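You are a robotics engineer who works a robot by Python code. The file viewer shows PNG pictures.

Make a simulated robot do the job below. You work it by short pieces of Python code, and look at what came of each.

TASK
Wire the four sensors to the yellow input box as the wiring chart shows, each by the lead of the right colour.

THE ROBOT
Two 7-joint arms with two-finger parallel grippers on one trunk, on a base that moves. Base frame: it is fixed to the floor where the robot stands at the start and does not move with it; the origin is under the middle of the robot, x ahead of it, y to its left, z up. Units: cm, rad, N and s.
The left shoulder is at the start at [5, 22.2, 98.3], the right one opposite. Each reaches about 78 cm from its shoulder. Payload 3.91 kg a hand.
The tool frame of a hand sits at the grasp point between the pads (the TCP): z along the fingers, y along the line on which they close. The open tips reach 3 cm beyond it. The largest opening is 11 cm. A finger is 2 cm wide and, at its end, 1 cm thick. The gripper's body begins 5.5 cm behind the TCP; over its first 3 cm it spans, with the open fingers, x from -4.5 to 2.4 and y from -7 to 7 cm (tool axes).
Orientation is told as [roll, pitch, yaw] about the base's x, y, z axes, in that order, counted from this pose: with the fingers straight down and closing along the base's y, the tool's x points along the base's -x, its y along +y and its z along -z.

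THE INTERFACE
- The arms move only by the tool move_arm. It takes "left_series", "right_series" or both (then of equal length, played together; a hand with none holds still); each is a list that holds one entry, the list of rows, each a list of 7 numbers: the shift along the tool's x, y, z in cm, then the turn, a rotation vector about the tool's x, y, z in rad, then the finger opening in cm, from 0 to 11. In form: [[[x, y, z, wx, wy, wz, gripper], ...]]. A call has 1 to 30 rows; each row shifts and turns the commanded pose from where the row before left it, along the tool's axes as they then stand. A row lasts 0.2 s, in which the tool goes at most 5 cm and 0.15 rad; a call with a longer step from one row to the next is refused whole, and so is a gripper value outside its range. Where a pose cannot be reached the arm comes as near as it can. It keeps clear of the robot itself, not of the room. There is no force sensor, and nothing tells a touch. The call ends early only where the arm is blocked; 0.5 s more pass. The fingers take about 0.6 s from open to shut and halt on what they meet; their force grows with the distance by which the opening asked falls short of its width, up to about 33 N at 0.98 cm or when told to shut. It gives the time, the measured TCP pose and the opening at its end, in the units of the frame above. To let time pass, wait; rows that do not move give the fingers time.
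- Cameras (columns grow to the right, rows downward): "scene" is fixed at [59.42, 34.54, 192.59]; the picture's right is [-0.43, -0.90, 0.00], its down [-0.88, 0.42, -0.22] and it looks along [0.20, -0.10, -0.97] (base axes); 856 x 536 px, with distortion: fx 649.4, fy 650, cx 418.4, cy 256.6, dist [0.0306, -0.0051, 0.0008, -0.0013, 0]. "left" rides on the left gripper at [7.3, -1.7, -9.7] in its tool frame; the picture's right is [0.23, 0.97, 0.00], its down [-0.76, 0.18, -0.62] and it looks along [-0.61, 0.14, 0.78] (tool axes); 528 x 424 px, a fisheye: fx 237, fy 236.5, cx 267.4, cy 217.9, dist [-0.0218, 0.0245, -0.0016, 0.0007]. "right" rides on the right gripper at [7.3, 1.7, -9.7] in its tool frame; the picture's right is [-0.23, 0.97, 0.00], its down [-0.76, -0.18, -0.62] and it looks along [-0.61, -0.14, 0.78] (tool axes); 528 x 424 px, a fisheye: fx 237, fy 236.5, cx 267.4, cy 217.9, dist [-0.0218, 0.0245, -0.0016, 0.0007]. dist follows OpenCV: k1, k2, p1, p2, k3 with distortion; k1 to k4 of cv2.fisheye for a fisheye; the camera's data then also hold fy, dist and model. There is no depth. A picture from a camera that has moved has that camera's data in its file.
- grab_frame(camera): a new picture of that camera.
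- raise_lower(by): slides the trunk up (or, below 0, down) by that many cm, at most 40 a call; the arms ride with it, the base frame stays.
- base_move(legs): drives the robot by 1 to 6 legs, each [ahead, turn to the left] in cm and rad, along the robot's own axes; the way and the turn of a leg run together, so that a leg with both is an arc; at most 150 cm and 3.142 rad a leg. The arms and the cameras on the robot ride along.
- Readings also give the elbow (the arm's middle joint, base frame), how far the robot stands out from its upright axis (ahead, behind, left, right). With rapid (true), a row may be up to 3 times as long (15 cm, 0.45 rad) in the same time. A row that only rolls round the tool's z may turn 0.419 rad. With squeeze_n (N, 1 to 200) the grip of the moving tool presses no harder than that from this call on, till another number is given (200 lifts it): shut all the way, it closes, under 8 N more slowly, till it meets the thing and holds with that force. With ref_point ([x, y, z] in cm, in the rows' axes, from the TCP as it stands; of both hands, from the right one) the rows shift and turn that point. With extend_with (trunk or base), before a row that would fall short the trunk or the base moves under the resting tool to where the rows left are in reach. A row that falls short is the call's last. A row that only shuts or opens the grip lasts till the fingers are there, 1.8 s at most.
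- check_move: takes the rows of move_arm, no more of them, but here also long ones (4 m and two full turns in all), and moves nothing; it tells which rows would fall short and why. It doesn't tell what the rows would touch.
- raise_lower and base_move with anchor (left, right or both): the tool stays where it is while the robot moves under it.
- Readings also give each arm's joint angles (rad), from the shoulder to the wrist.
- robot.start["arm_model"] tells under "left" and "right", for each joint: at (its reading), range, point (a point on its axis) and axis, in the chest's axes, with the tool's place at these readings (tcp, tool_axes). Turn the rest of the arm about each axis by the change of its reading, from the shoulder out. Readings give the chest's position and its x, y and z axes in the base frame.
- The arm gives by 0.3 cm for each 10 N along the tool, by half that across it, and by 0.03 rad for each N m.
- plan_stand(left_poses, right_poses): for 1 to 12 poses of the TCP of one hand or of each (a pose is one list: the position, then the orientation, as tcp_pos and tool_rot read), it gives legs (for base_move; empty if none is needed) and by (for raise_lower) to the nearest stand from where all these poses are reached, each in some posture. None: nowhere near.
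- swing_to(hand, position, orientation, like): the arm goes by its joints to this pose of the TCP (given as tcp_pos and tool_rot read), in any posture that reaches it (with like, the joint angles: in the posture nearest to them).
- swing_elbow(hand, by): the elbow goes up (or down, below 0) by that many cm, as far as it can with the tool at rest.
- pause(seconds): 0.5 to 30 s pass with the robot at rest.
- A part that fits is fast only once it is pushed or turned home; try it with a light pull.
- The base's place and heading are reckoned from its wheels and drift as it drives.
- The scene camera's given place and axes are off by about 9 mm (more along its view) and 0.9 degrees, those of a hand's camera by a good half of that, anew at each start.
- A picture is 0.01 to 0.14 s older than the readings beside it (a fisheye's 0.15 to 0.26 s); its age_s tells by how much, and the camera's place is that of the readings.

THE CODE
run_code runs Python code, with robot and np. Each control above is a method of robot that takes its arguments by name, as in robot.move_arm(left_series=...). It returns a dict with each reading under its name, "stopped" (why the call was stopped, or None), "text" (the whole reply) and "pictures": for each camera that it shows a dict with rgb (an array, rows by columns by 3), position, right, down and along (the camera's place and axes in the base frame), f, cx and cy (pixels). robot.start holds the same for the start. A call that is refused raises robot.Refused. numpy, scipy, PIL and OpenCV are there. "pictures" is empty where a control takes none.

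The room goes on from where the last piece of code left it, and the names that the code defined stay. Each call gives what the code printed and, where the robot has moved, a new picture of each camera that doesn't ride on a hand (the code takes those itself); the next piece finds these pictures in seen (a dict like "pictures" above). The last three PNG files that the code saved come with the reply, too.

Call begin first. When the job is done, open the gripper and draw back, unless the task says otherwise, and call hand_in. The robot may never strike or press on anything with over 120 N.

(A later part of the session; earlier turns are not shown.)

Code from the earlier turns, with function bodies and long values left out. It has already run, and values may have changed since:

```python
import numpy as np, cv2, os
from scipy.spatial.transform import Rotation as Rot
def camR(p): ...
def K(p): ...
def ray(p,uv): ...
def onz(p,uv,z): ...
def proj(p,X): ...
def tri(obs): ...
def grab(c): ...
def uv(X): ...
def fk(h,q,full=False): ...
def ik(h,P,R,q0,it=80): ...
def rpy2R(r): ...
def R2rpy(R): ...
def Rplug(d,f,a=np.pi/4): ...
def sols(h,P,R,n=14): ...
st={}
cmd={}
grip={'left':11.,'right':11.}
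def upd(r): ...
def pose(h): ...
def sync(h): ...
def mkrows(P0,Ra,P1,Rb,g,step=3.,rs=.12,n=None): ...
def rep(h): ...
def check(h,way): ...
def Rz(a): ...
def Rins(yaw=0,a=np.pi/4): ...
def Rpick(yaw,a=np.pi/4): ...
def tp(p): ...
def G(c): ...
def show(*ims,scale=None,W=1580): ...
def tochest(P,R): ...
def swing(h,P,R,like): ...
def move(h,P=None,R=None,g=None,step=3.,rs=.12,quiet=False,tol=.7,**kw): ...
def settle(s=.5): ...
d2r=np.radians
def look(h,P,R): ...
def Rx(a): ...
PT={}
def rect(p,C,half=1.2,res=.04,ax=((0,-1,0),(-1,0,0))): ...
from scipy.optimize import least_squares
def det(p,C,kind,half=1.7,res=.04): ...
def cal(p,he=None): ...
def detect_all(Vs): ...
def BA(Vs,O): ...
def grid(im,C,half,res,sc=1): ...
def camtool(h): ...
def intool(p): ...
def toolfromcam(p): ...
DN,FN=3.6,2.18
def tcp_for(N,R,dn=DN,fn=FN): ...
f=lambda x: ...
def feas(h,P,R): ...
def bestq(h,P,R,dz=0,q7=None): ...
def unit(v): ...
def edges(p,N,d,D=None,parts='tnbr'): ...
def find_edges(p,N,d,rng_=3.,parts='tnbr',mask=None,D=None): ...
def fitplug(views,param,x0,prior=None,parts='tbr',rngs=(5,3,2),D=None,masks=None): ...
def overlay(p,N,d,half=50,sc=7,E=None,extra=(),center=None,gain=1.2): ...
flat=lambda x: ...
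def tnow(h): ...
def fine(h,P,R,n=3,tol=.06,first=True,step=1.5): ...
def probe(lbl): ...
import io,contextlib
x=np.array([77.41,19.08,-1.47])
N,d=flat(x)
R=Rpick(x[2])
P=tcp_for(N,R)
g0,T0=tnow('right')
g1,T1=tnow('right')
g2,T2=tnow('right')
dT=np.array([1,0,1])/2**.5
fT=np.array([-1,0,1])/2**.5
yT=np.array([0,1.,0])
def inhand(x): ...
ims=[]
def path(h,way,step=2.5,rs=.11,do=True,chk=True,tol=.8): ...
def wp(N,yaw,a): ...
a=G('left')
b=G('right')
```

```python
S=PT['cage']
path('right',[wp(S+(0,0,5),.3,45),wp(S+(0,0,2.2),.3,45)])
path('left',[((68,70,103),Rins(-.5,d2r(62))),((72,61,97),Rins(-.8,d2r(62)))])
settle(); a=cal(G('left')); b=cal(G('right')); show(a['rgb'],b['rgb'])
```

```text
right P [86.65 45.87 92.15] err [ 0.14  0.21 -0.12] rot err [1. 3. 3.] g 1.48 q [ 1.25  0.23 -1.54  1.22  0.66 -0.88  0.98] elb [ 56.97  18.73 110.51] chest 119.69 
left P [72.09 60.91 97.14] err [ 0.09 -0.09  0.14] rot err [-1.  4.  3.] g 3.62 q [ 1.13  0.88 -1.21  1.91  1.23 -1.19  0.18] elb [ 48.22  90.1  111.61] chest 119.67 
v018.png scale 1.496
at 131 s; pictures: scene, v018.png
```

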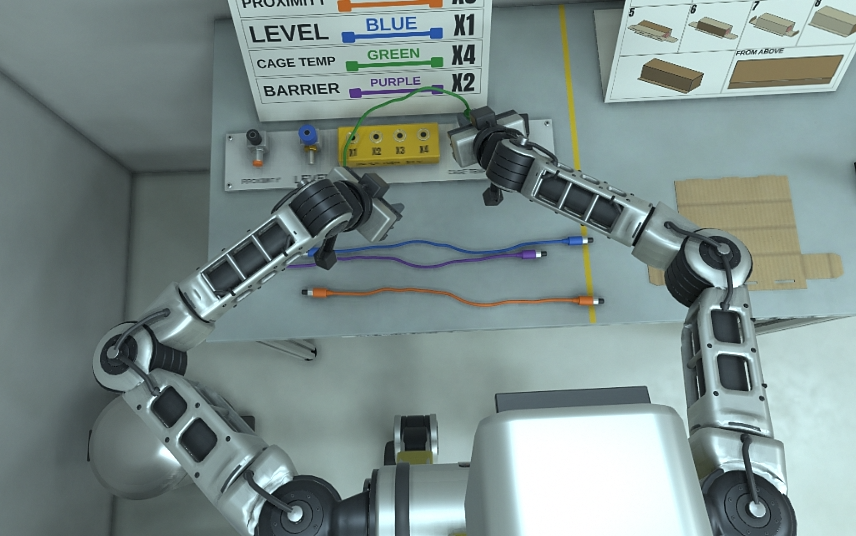

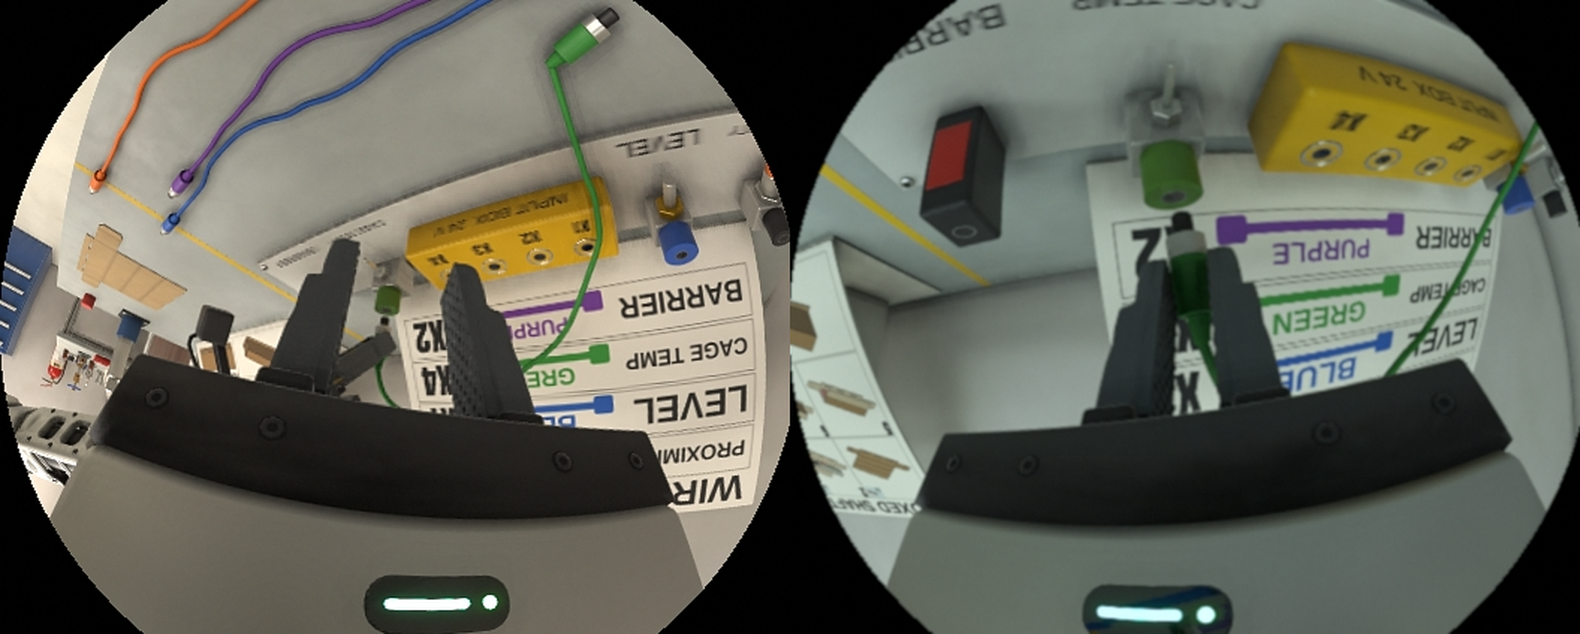

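```python
def circ(C,r=.47,n=16): a=np.linspace(0,2*np.pi,n,endpoint=False); return np.array(C)+np.c_[r*np.cos(a),r*np.sin(a),0*a]
def anchor(p,keys,thr=.6):
    # shift the camera so that the seen sockets project where they are detected
    obs=[]
    for k in keys:
        u,c=det(p,PT[k],'ring' if k in('prox','barr') else 'disc',half=1.15)
        if u is not None: print('   ',k,'score %.2f'%c,'dpx',u-proj(p,PT[k]))
        if u is not None and c>thr: obs.append((k,u))
    def mk(t): q=dict(p); q['position']=p['position']+t; return q
    s=least_squares(lambda t:np.r_[np.ravel([(proj(mk(t),PT[k])-u)*(1 if k==keys[0] else .5) for k,u in obs]),t/.1*.25],np.zeros(3))
    print('   shift',s.x); return mk(s.x)
a2=anchor(a,['cage','X3','X2','lev']); b2=anchor(b,['cage','X4','X3','barr'])
Tp,Tr=toolfromcam(b); Tp=Tp+b2['position']-b['position']
def wh(x): N,d=inhand(x); return Tp+Tr@N,Tr@d
x0=[3.65,0,2.2,0,0]; print(wh(x0)[0]-S,wh(x0)[1])
show(overlay(a2,*wh(x0),half=25,sc=14,extra=[circ(S)],center=S+(0,0,1.5),gain=1.6),overlay(b2,*wh(x0),half=50,sc=7,extra=[circ(S)],center=S+(0,0,2.5),gain=1.8),scale=1)
```

```text
cage score 0.92 dpx [-0.41  0.2 ]
    X3 score 0.98 dpx [-0.18  0.09]
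    X2 score 0.98 dpx [-0.17 -0.03]
    lev score 0.98 dpx [-0.09 -0.33]
   shift [ 0.05  0.02 -0.03]
    cage score 0.96 dpx [-0.24 -0.14]
    X4 score 0.99 dpx [-0.2   0.33]
    X3 score 0.98 dpx [-0.17  0.45]
    barr score 0.88 dpx [0.09 0.69]
   shift [-0.01  0.01  0.  ]
[0.15 0.21 2.06] [-0. -0. -1.]
v019.png scale 1
at 131 s; pictures: v019.png
```

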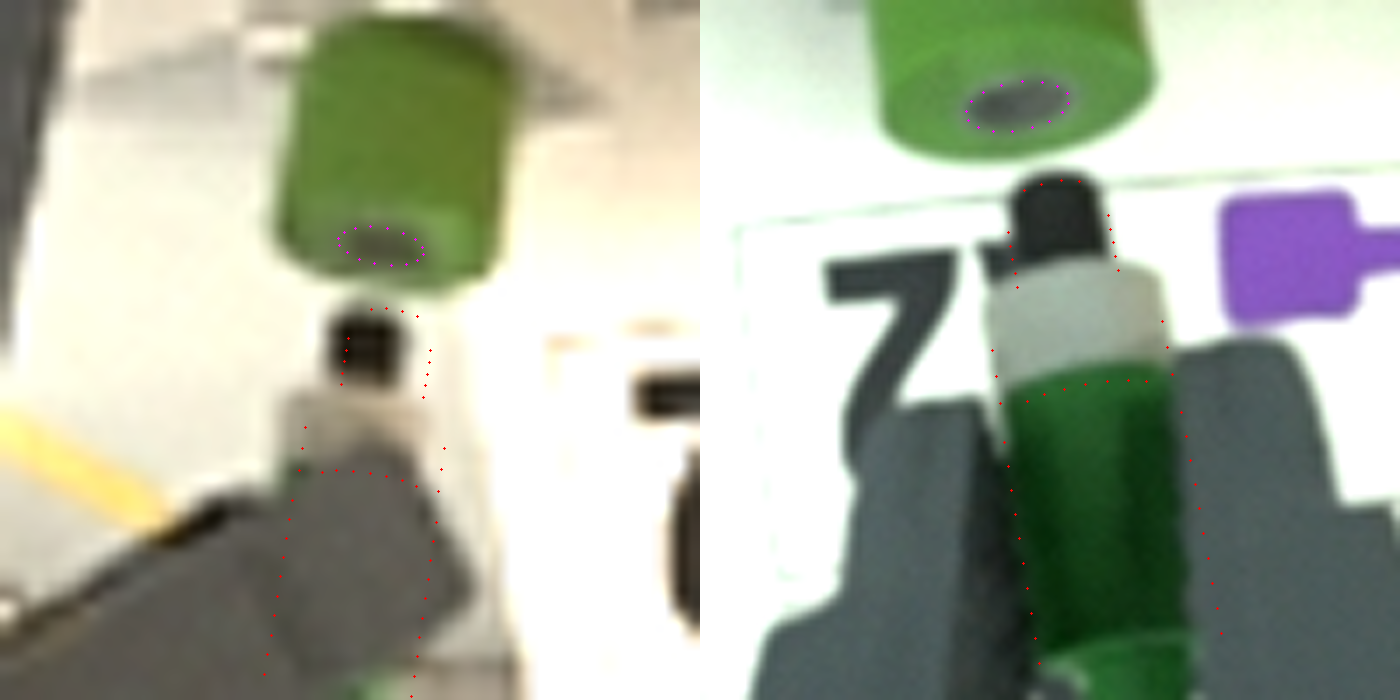

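```python
xh=fitplug([a2,b2],wh,x0,prior=[.5,.2,.3,.01,.05],parts=['t','tnr'],rngs=(3,2.5,2)); print(xh)
N,d=wh(xh); print('N-S',N-S,'tip-S',N+1.15*d-S,d)
show(overlay(a2,N,d,half=25,sc=14,E=fitplug.E[0],extra=[circ(S)],center=S+(0,0,1.5),gain=1.3),overlay(b2,N,d,half=50,sc=7,E=fitplug.E[1],extra=[circ(S)],center=S+(0,0,2.5),gain=1.4),scale=1)
```

```text
fit n [14, 25] med 0.35
[ 3.57  0.04  1.81 -0.    0.09]
N-S [-0.23  0.14  2.15] tip-S [-0.14  0.16  1.  ] [ 0.08  0.02 -1.  ]
v020.png scale 1
at 131 s; pictures: v020.png
```

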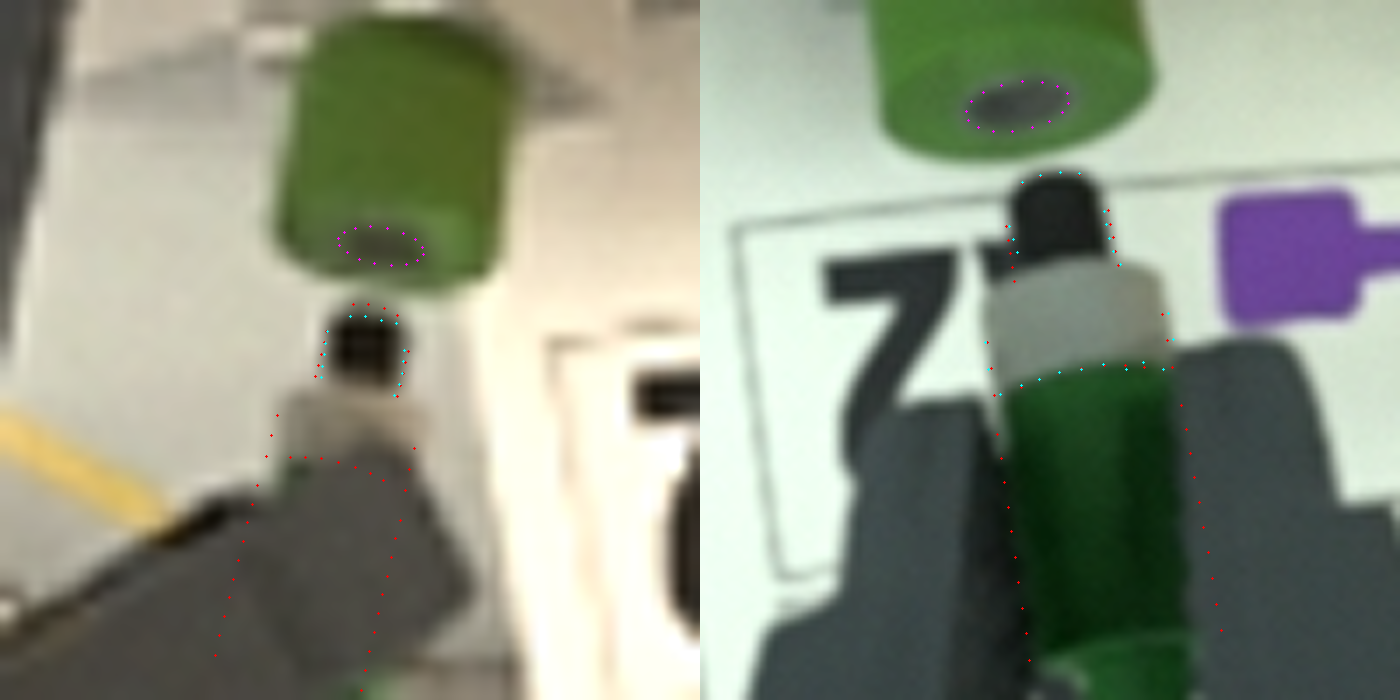

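```python
path('left',[((77,59,93),Rins(-.45,d2r(55)))])
settle(); a=cal(G('left')); b=cal(G('right'))
a2=anchor(a,['cage','X3','X4','X2']); 
crop=lambda p,g=1.3:cv2.resize(np.clip(p['rgb'][130:240,230:300]*g,0,255).astype(np.uint8),None,fx=6,fy=6,interpolation=cv2.INTER_CUBIC)
show(crop(g0),crop(g2),crop(b,1.9),scale=1)
show(overlay(a2,*wh(x0),half=35,sc=12,extra=[circ(S)],center=S+(0,0,2.5),gain=1.4),a['rgb'],scale=1)
```

```text
left P [77.14 59.09 92.83] err [ 0.14  0.09 -0.17] rot err [-7.  3.  5.] g 3.62 q [ 1.02  0.73 -1.22  1.78  0.84 -1.09  0.6 ] elb [ 49.7   86.45 107.99] chest 119.67 
    X3 score 0.98 dpx [-0.58  0.3 ]
    X4 score 0.98 dpx [-0.56  0.2 ]
    X2 score 0.98 dpx [-0.4   0.27]
   shift [ 0.    0.05 -0.03]
v021.png scale 1
v022.png scale 1
at 133 s; pictures: scene, v021.png, v022.png
```

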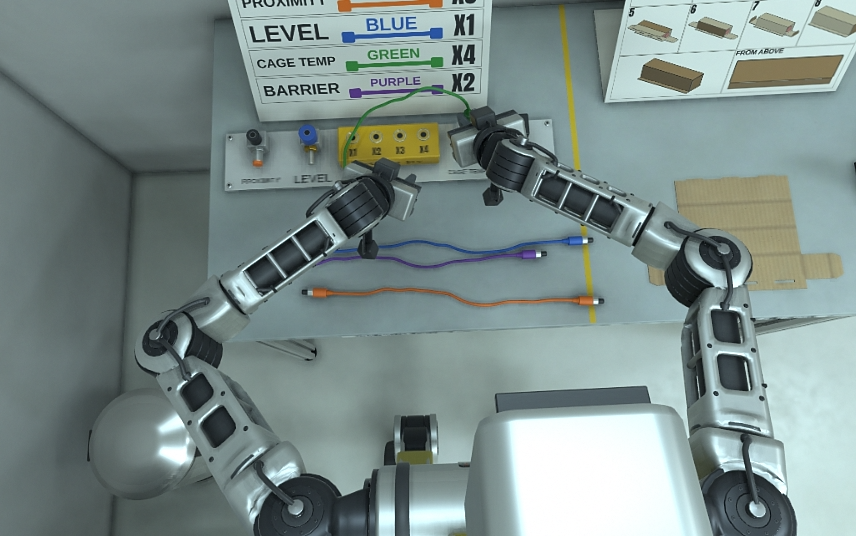

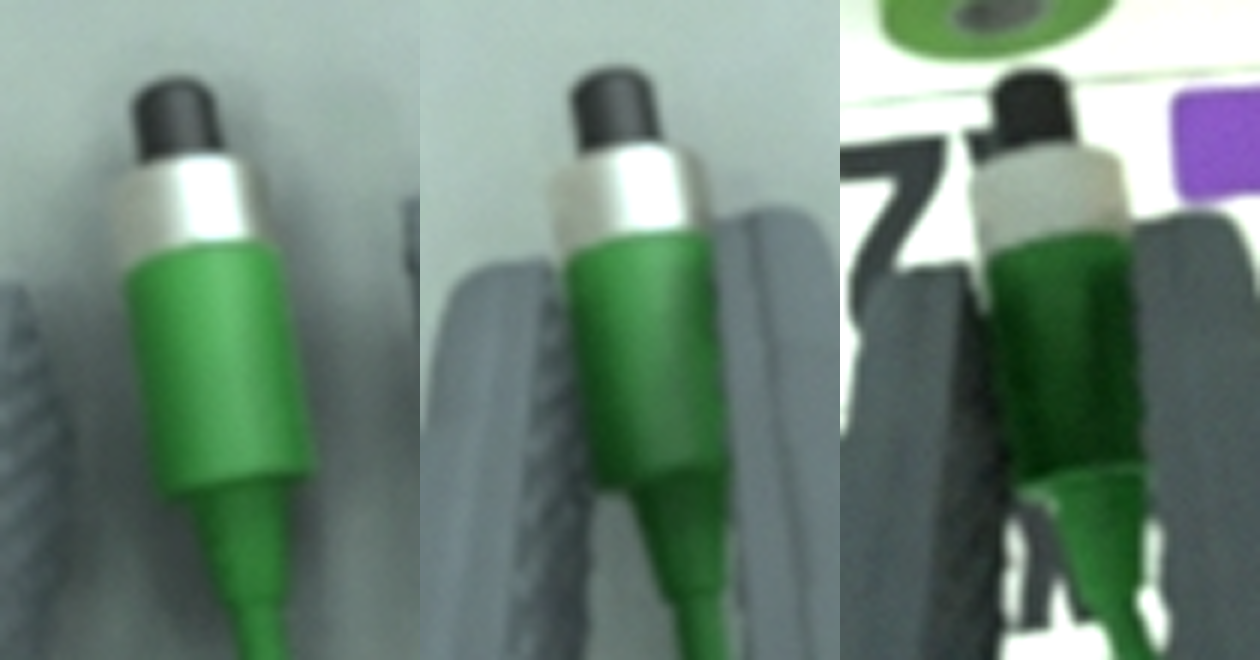

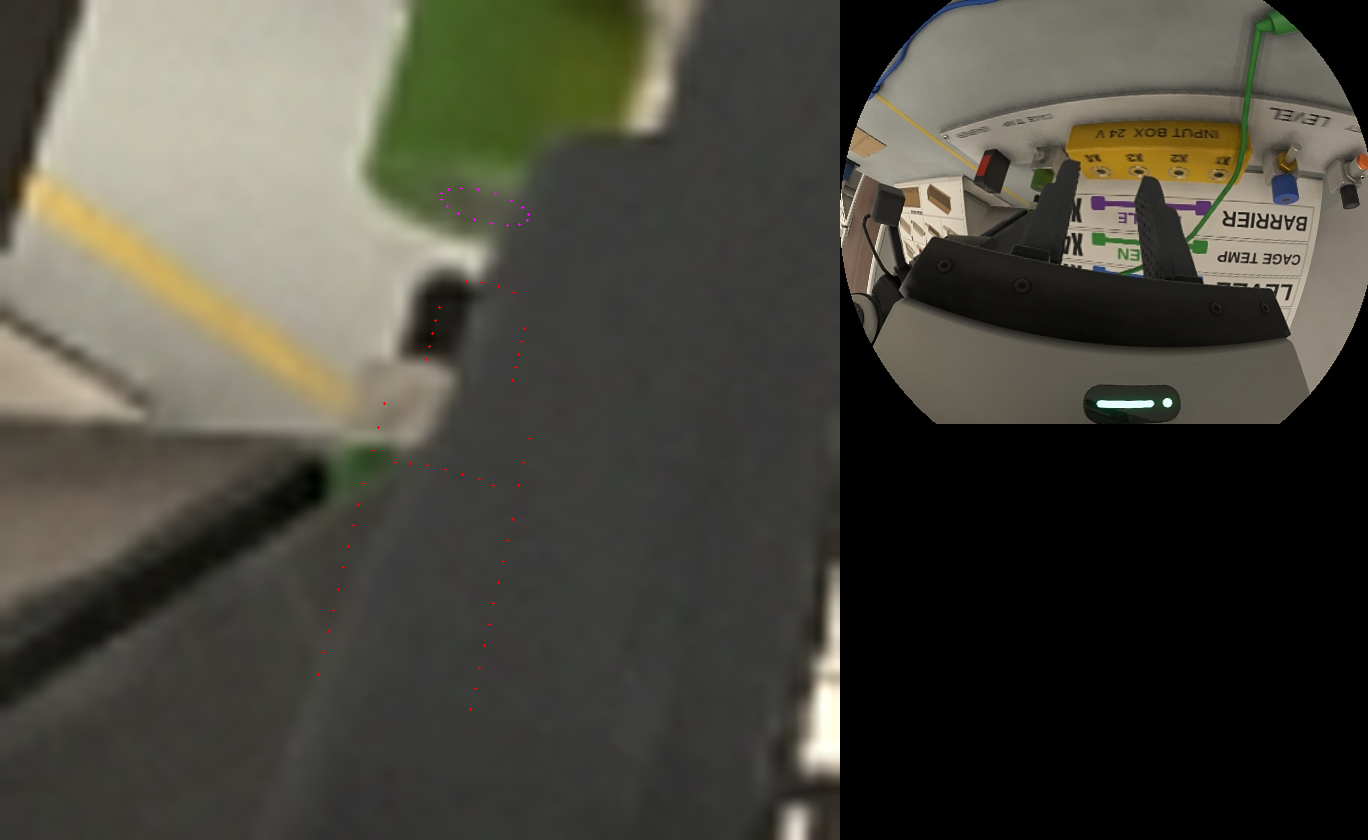

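```python
move('left',g=0,quiet=True); settle(.6)
def measure(h,key,keys_o,keys_s,x0,prior=[.3,.2,.3,.01,.03],po='t',ps='tr',half=28):
    global wh
    o='left' if h=='right' else 'right'
    a=cal(G(o)); b=cal(G(h)); S=PT[key]
    a2=anchor(a,keys_o); b2=anchor(b,keys_s)
    Tp,Tr=toolfromcam(b); Tp=Tp+b2['position']-b['position']
    def wh(x): N,d=inhand(x); return Tp+Tr@N,Tr@d
    xh=fitplug([a2,b2],wh,x0,prior=prior,parts=[po,ps],rngs=(3,2.5,2)); N,d=wh(xh)
    print('inhand',xh,'N-S',N-S,'tip-S',N+1.15*d-S,'d',d,'tool-cmd',Tp-cmd[h][0])
    show(overlay(a2,N,d,half=half,sc=350//half,E=fitplug.E[0],extra=[circ(S)],center=S+(0,0,1.5),gain=1.4),overlay(b2,N,d,half=50,sc=7,E=fitplug.E[1],extra=[circ(S)],center=S+(0,0,2.),gain=1.5),scale=1)
    measure.v=(a2,b2)
    return xh,N,d
xh,N,d=measure('right','cage',['cage','X4','X3'],['cage','X4','X3','barr'],[3.65,0,1.95,0,0])
```

```text
cage score 0.92 dpx [-0.98  0.23]
    X3 score 0.98 dpx [-0.46  0.33]
   shift [ 0.07  0.06 -0.06]
    cage score 0.97 dpx [-0.16 -0.29]
    X4 score 0.98 dpx [-0.12  0.24]
    X3 score 0.98 dpx [-0.12  0.39]
    barr score 0.89 dpx [0.13 0.6 ]
   shift [-0.01  0.01  0.01]
fit n [14, 19] med 0.28
inhand [ 3.59  0.03  1.84 -0.    0.07] N-S [-0.2   0.13  2.12] tip-S [-0.12  0.15  0.97] d [ 0.07  0.02 -1.  ] tool-cmd [ 0.14  0.2  -0.09]
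v023.png scale 1
at 134 s; pictures: scene, v023.png
```

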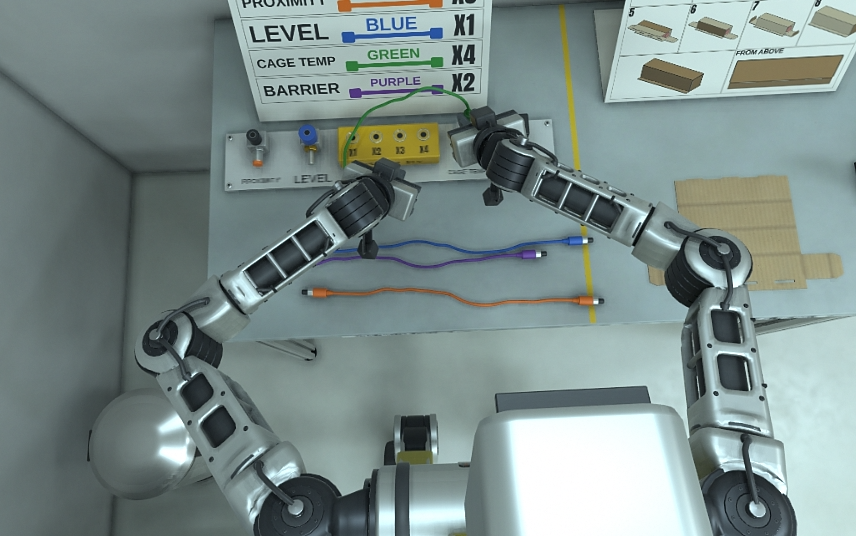

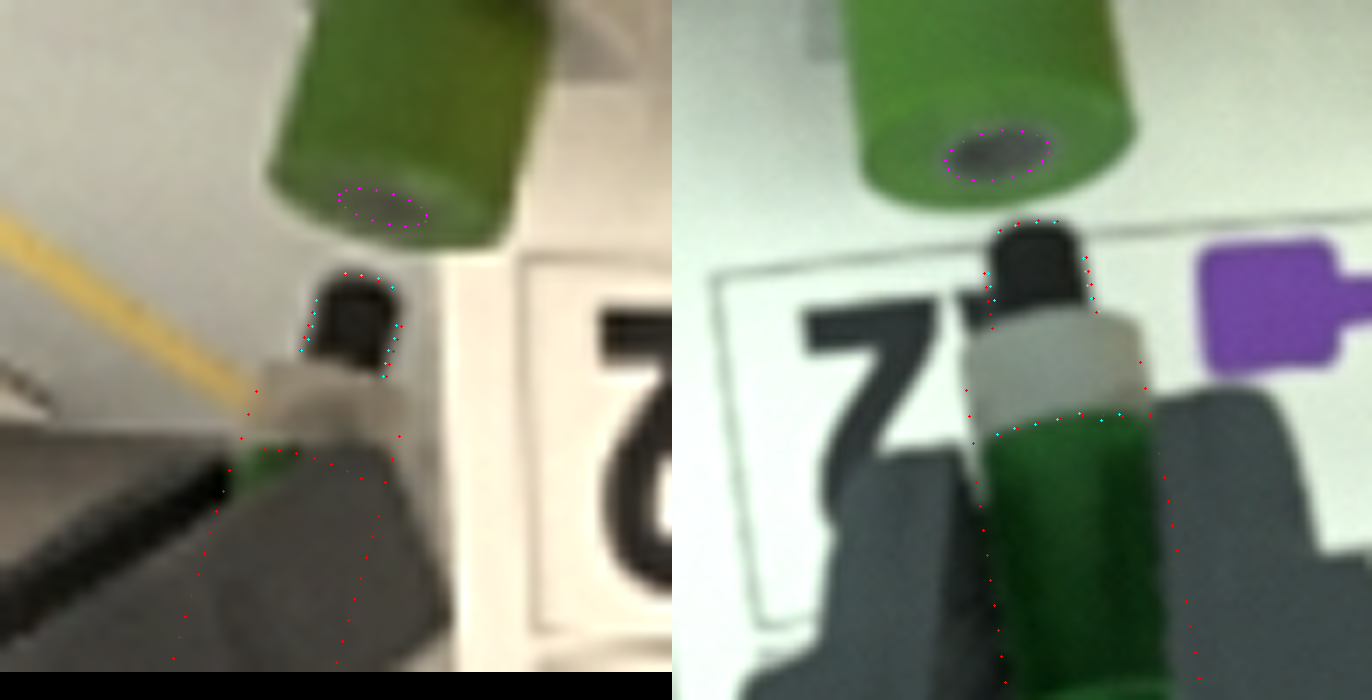

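```python
path('left',[((77,58,96),Rins(-.55,d2r(42)))])
settle(); a=cal(G('left')); a2=anchor(a,['cage','X3','X2'])
N0,d0=wh([3.6,0.03,1.95,0,0])
ax=np.array([N0+s*d0 for s in np.arange(-5,1.3,.25)])
show(overlay(a2,N0,d0,half=45,sc=11,extra=[circ(S),ax],center=S+(0,0,4),gain=1.5),a['rgb'],scale=1)
```

```text
left P [77.05 58.19 95.91] err [ 0.05  0.19 -0.09] rot err [1. 3. 0.] g 0.0 q [ 0.96  0.81 -1.18  1.89  0.74 -0.89  0.58] elb [ 47.91  88.4  107.99] chest 119.67 
    cage score 0.91 dpx [0.01 0.15]
    X3 score 0.98 dpx [0.07 0.42]
    X2 score 0.98 dpx [-0.1   0.44]
   shift [-0.02  0.   -0.02]
v024.png scale 1
at 135 s; pictures: scene, v024.png
```

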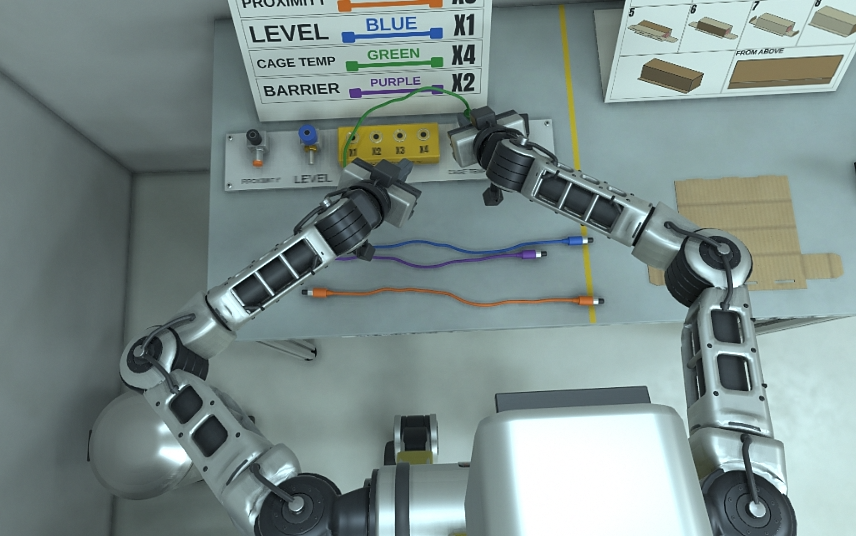

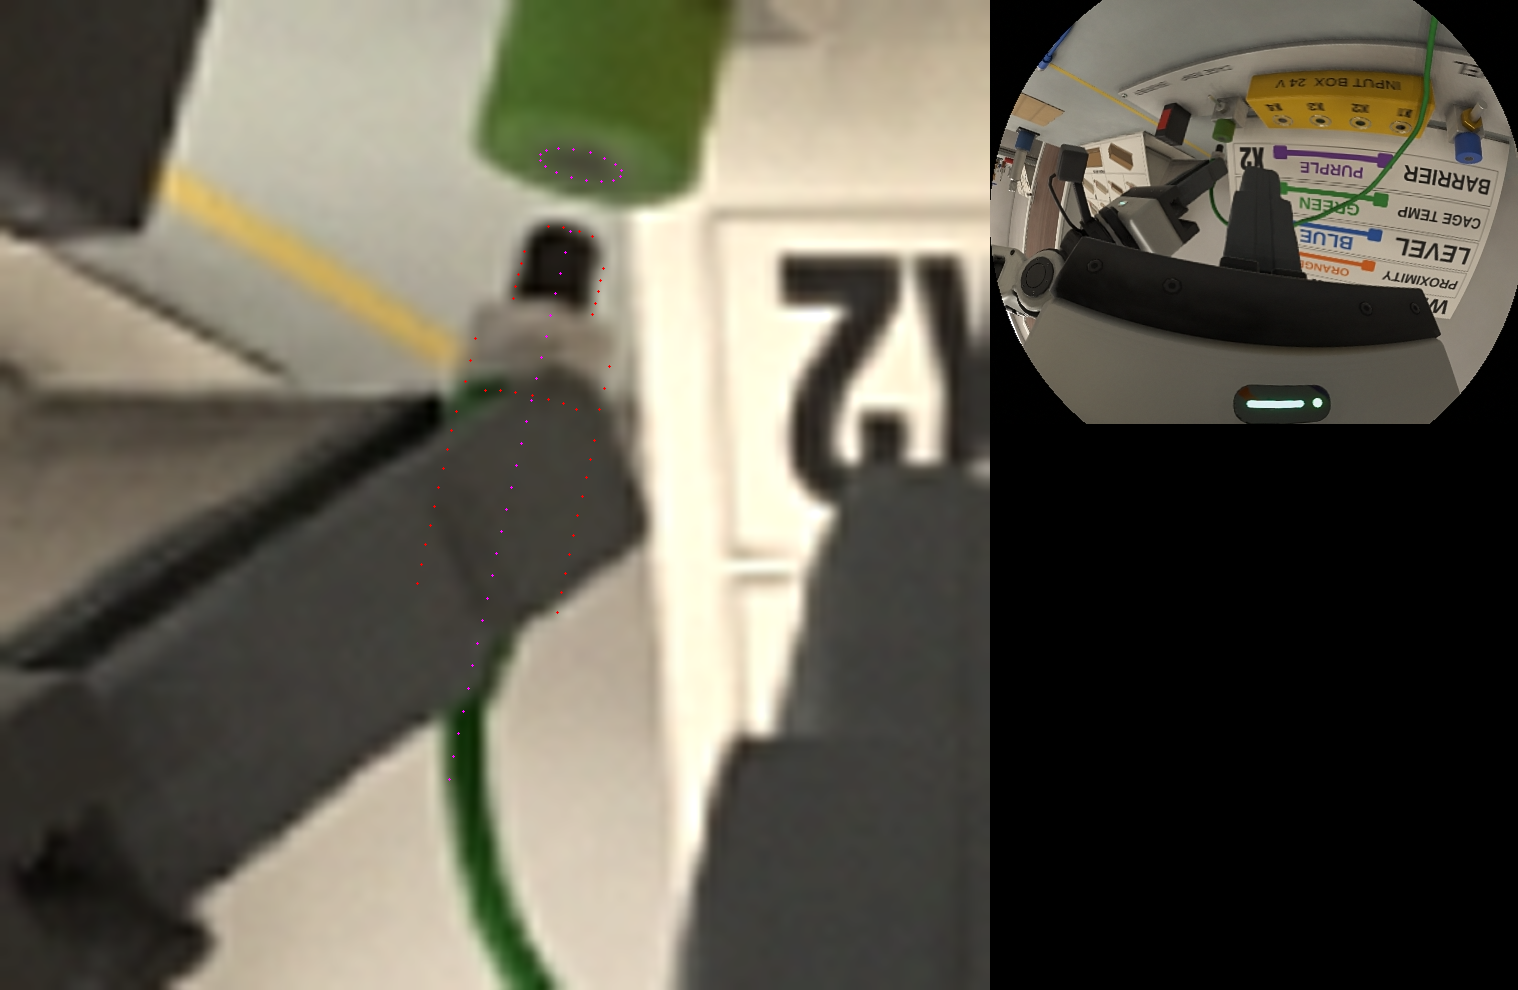

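```python
PRI=[.3,.2,.3,.003,.003]
move('right',cmd['right'][0]+(.14,-.15,-.65),step=.5); settle()
xh,N,d=measure('right','cage',['X3','X2','X4'],['X4','X3','barr'],[3.62,0.03,1.92,0,0],prior=PRI)
```

```text
right P [86.62 45.66 91.54] err [-0.03  0.15 -0.08] rot err [1. 3. 3.] g 1.48 q [ 1.24  0.23 -1.55  1.21  0.65 -0.87  0.98] elb [ 56.95  18.95 110.16] chest 119.67 
    X3 score 0.98 dpx [0.09 0.47]
    X2 score 0.97 dpx [-0.16  0.46]
    X4 score 0.97 dpx [0.   0.36]
   shift [-0.03 -0.   -0.04]
    X4 score 0.98 dpx [1.47 0.49]
    X3 score 0.98 dpx [0.97 0.72]
    barr score 0.87 dpx [1.83 0.44]
   shift [-0.01 -0.12 -0.04]
fit n [14, 21] med 0.41
inhand [3.66 0.03 1.89 0.   0.  ] N-S [-0.1  -0.06  1.42] tip-S [-0.1  -0.06  0.27] d [-0. -0. -1.] tool-cmd [ 0.05  0.16 -0.07]
v025.png scale 1
at 137 s; pictures: scene, v025.png
```

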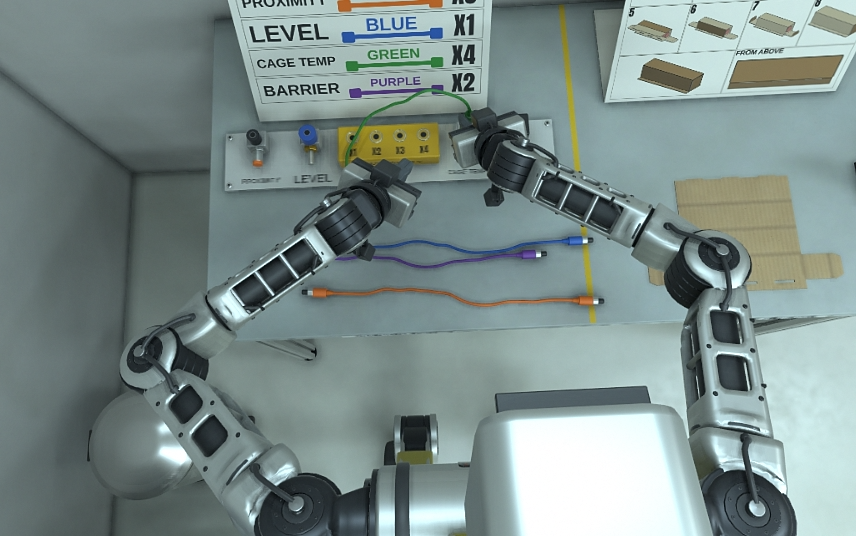

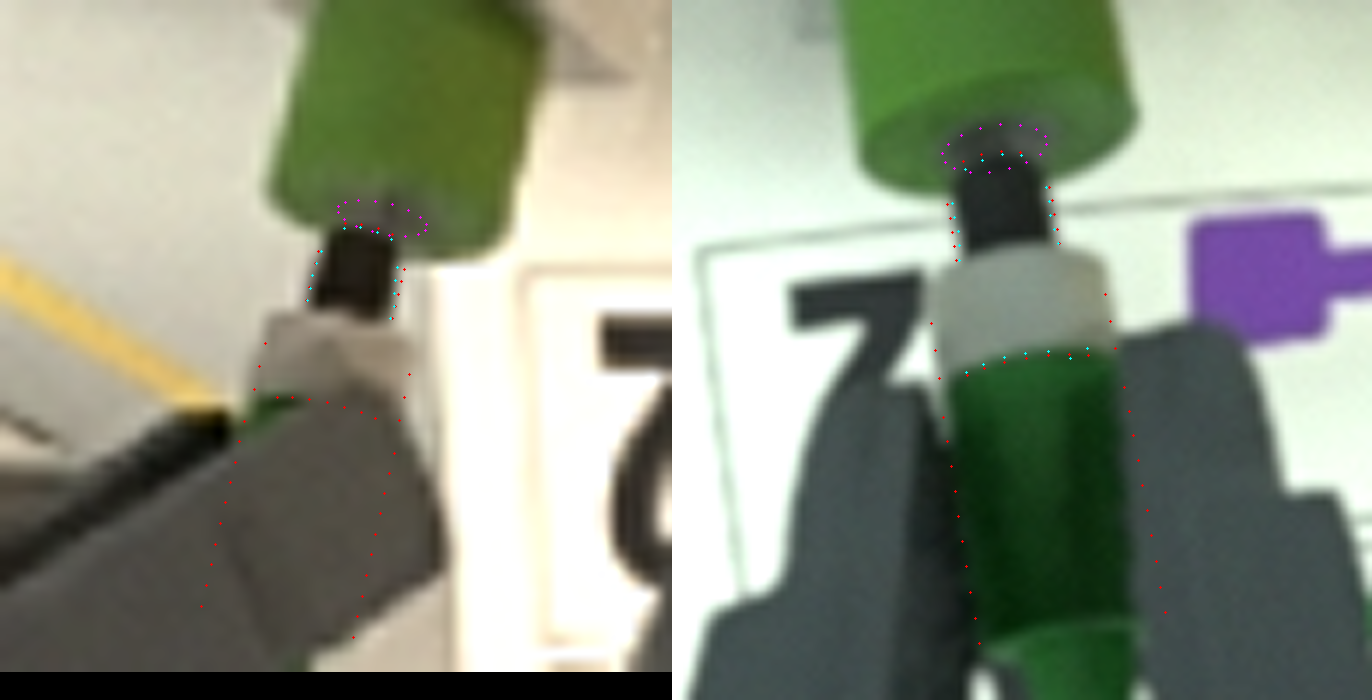

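```python
move('right',cmd['right'][0]+(.1,.06,-.15),step=.5,quiet=True)
move('right',cmd['right'][0]+(0,0,-.55),step=.2); settle()
def watch(h,key,keys_o,keys_s,xh,half=28):
    o='left' if h=='right' else 'right'
    with contextlib.redirect_stdout(io.StringIO()):
        a=cal(G(o)); b=cal(G(h)); S=PT[key]; a2=anchor(a,keys_o) if keys_o else a; b2=anchor(b,keys_s)
    Tp,Tr=toolfromcam(b); Tp=Tp+b2['position']-b['position']
    N,d=inhand(xh); N,d=Tp+Tr@N,Tr@d
    print('N-S',N-S,'tool-cmd',Tp-cmd[h][0],'read-cmd',pose(h)[0]-cmd[h][0],'rot',np.round(Rot.from_matrix(Tr@cmd[h][1].T).as_rotvec()*1000),'g',st[h+'_grip_width'])
    show(overlay(a2,N,d,half=half,sc=350//half,extra=[circ(S)],center=S+(0,0,1.5),gain=1.4),overlay(b2,N,d,half=50,sc=7,extra=[circ(S)],center=S+(0,0,1.5),gain=1.5),scale=1)
    watch.v=(a2,b2)
watch('right','cage',['X3','X2','X4'],['X4','X3','barr'],xh)
```

```text
right P [86.73 45.63 90.88] err [-0.02  0.06 -0.04] rot err [3. 1. 5.] g 1.48 q [ 1.23  0.22 -1.55  1.2   0.64 -0.85  0.98] elb [ 56.81  19.23 109.7 ] chest 119.67 
N-S [-0.02 -0.    0.85] tool-cmd [0.03 0.13 0.06] read-cmd [-0.02  0.05 -0.04] rot [4. 1. 4.] g 1.47
v026.png scale 1
at 141 s; pictures: scene, v026.png
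```

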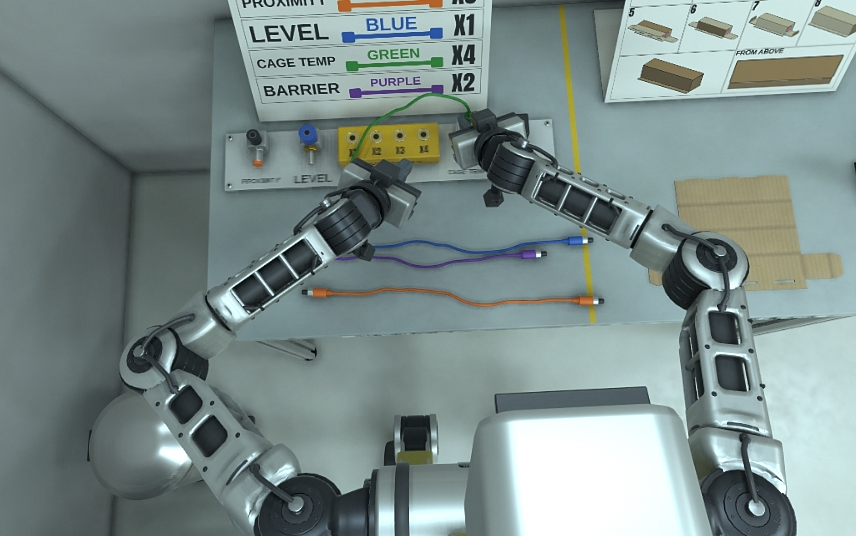

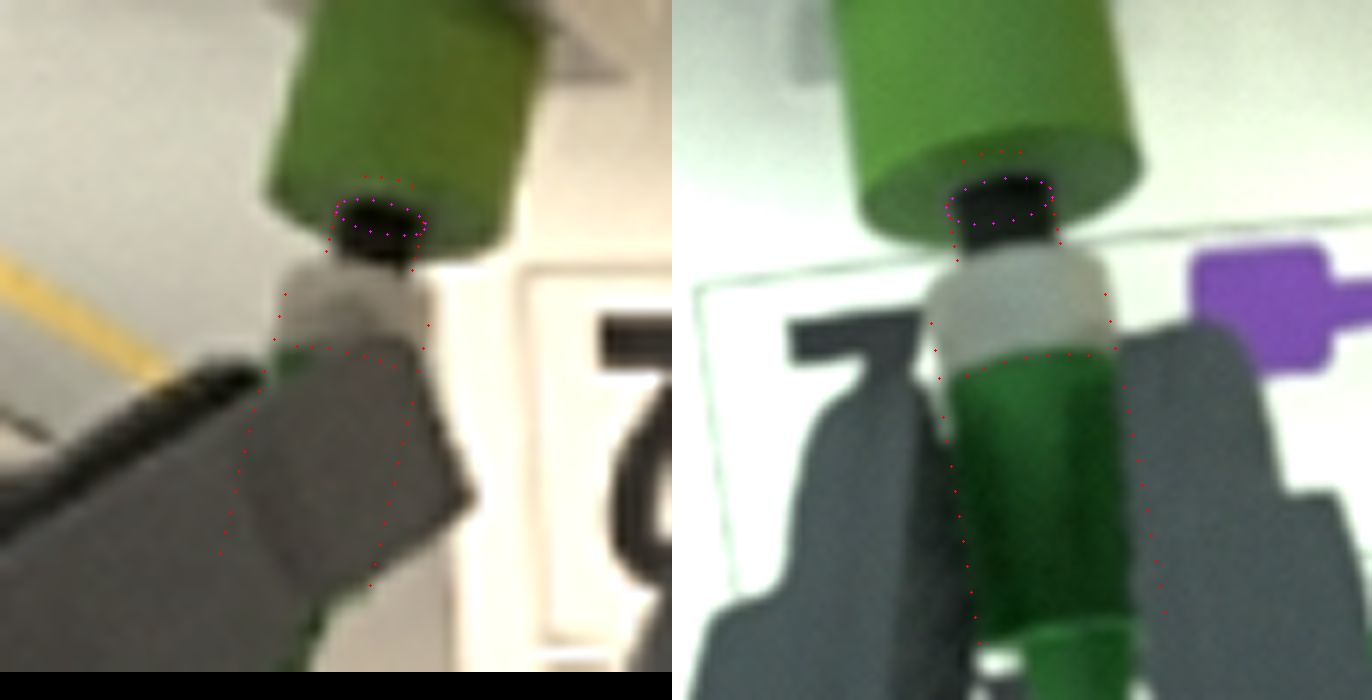

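```python
for i in range(3):
    move('right',cmd['right'][0]+(0,0,-.35),step=.18,quiet=True,tol=1.5); settle()
    watch('right','cage',['X3','X2','X4'],['X4','X3','barr'],xh)
```

```text
N-S [-0.04 -0.01  0.63] tool-cmd [-0.    0.1   0.18] read-cmd [0.02 0.08 0.19] rot [ 8. -3.  5.] g 1.47
v027.png scale 1
N-S [-0.03  0.01  0.51] tool-cmd [-0.02  0.14  0.4 ] read-cmd [-0.02  0.04  0.33] rot [ 6. -8.  2.] g 1.47
v028.png scale 1
N-S [-0.04 -0.01  0.43] tool-cmd [-0.04  0.1   0.65] read-cmd [0.04 0.11 0.62] rot [ 10. -13.   3.] g 1.47
v029.png scale 1
at 144 s; pictures: scene, v027.png, v028.png, v029.png
```

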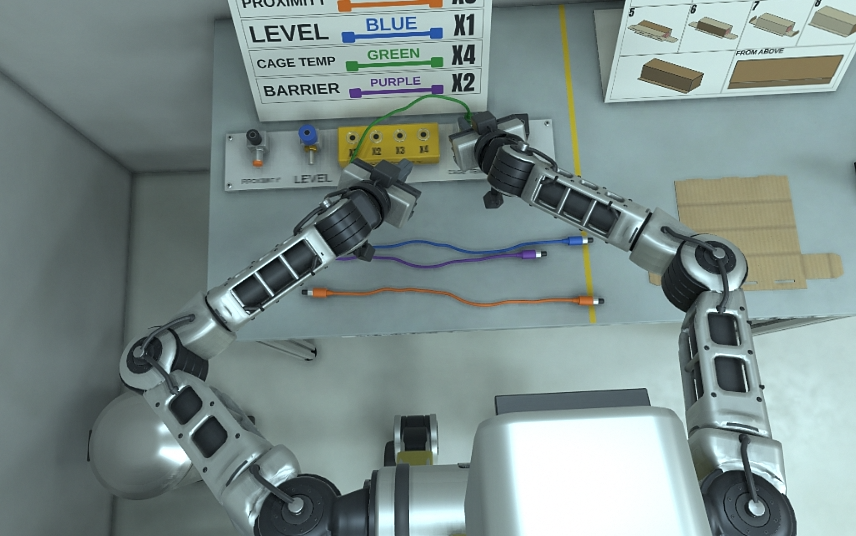

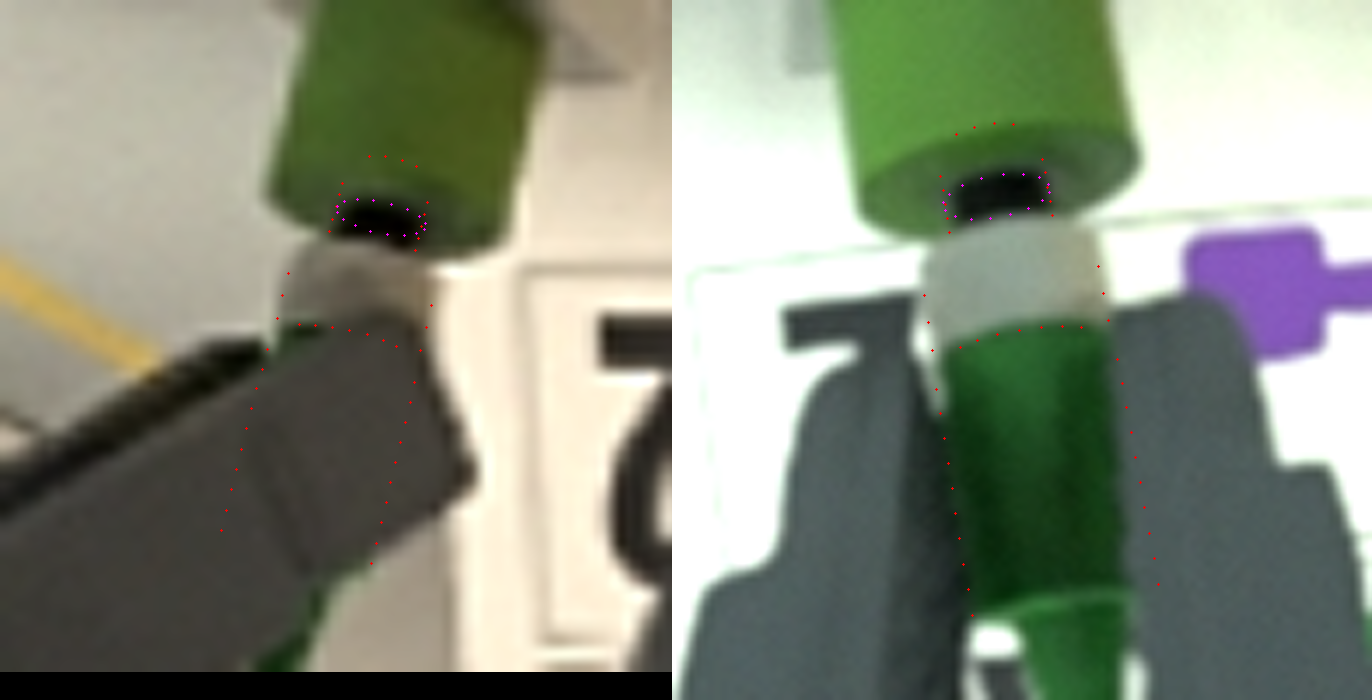

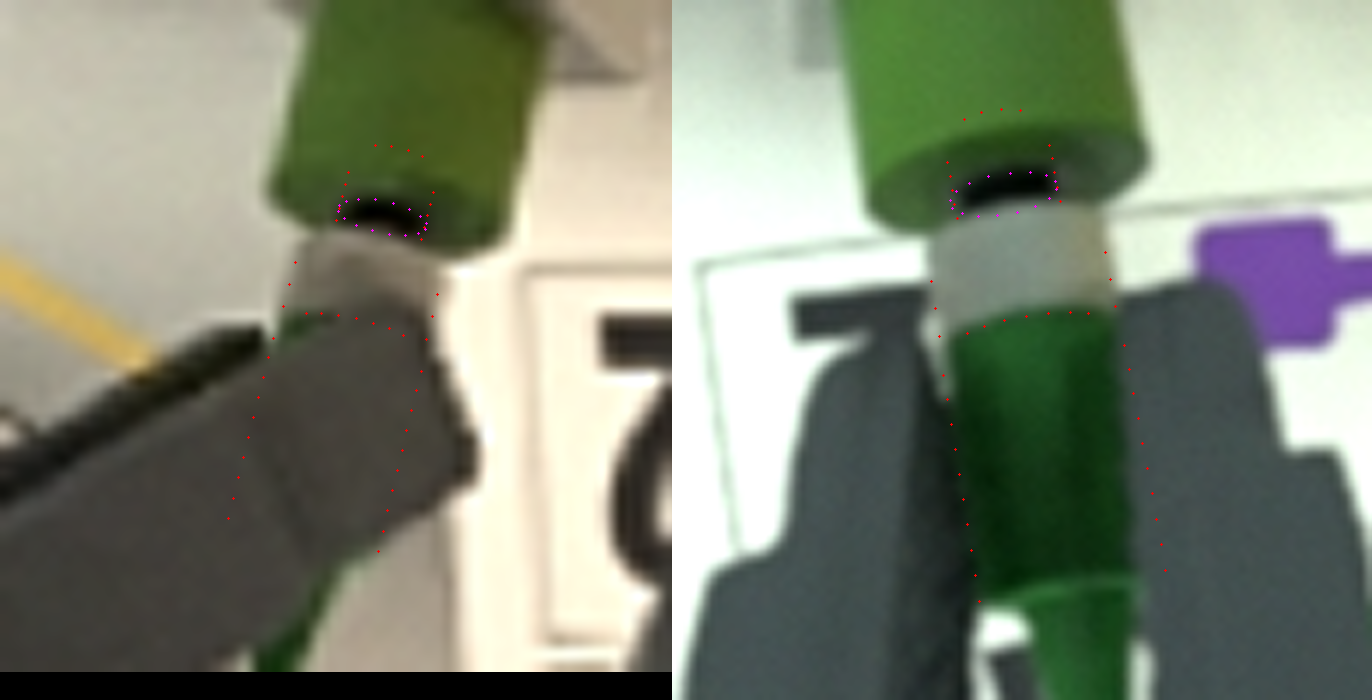

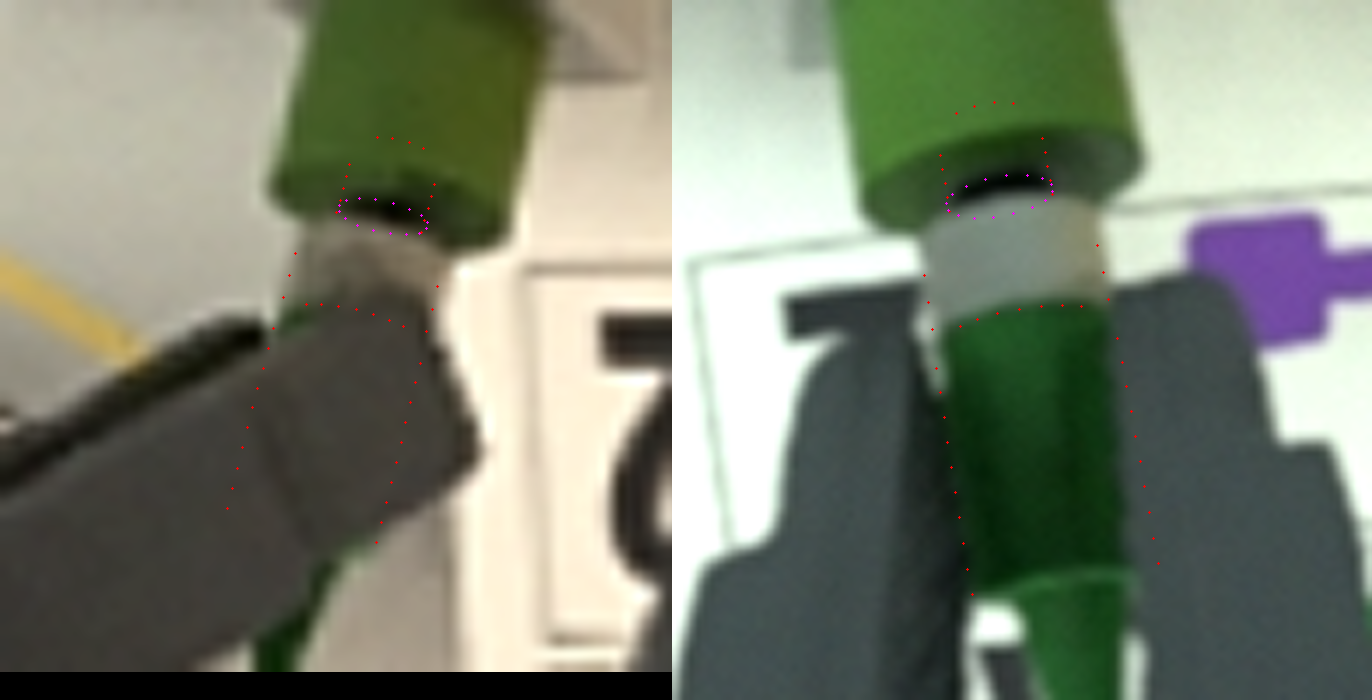

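```python
for i in range(2):
    move('right',cmd['right'][0]+(0,0,-.3),step=.15,quiet=True,tol=1.8); settle()
    watch('right','cage',['X3','X2','X4'],['X4','X3','barr'],xh)
```

```text
N-S [-0.03  0.    0.02] tool-cmd [-0.04  0.11  0.54] read-cmd [-0.09  0.2   0.43] rot [  8. -15.   4.] g 1.47
v030.png scale 1
N-S [ 0.01  0.05 -0.03] tool-cmd [-0.    0.17  0.79] read-cmd [-0.09  0.21  0.69] rot [  6. -17.   3.] g 1.47
v031.png scale 1
at 146 s; pictures: scene, v030.png, v031.png
```

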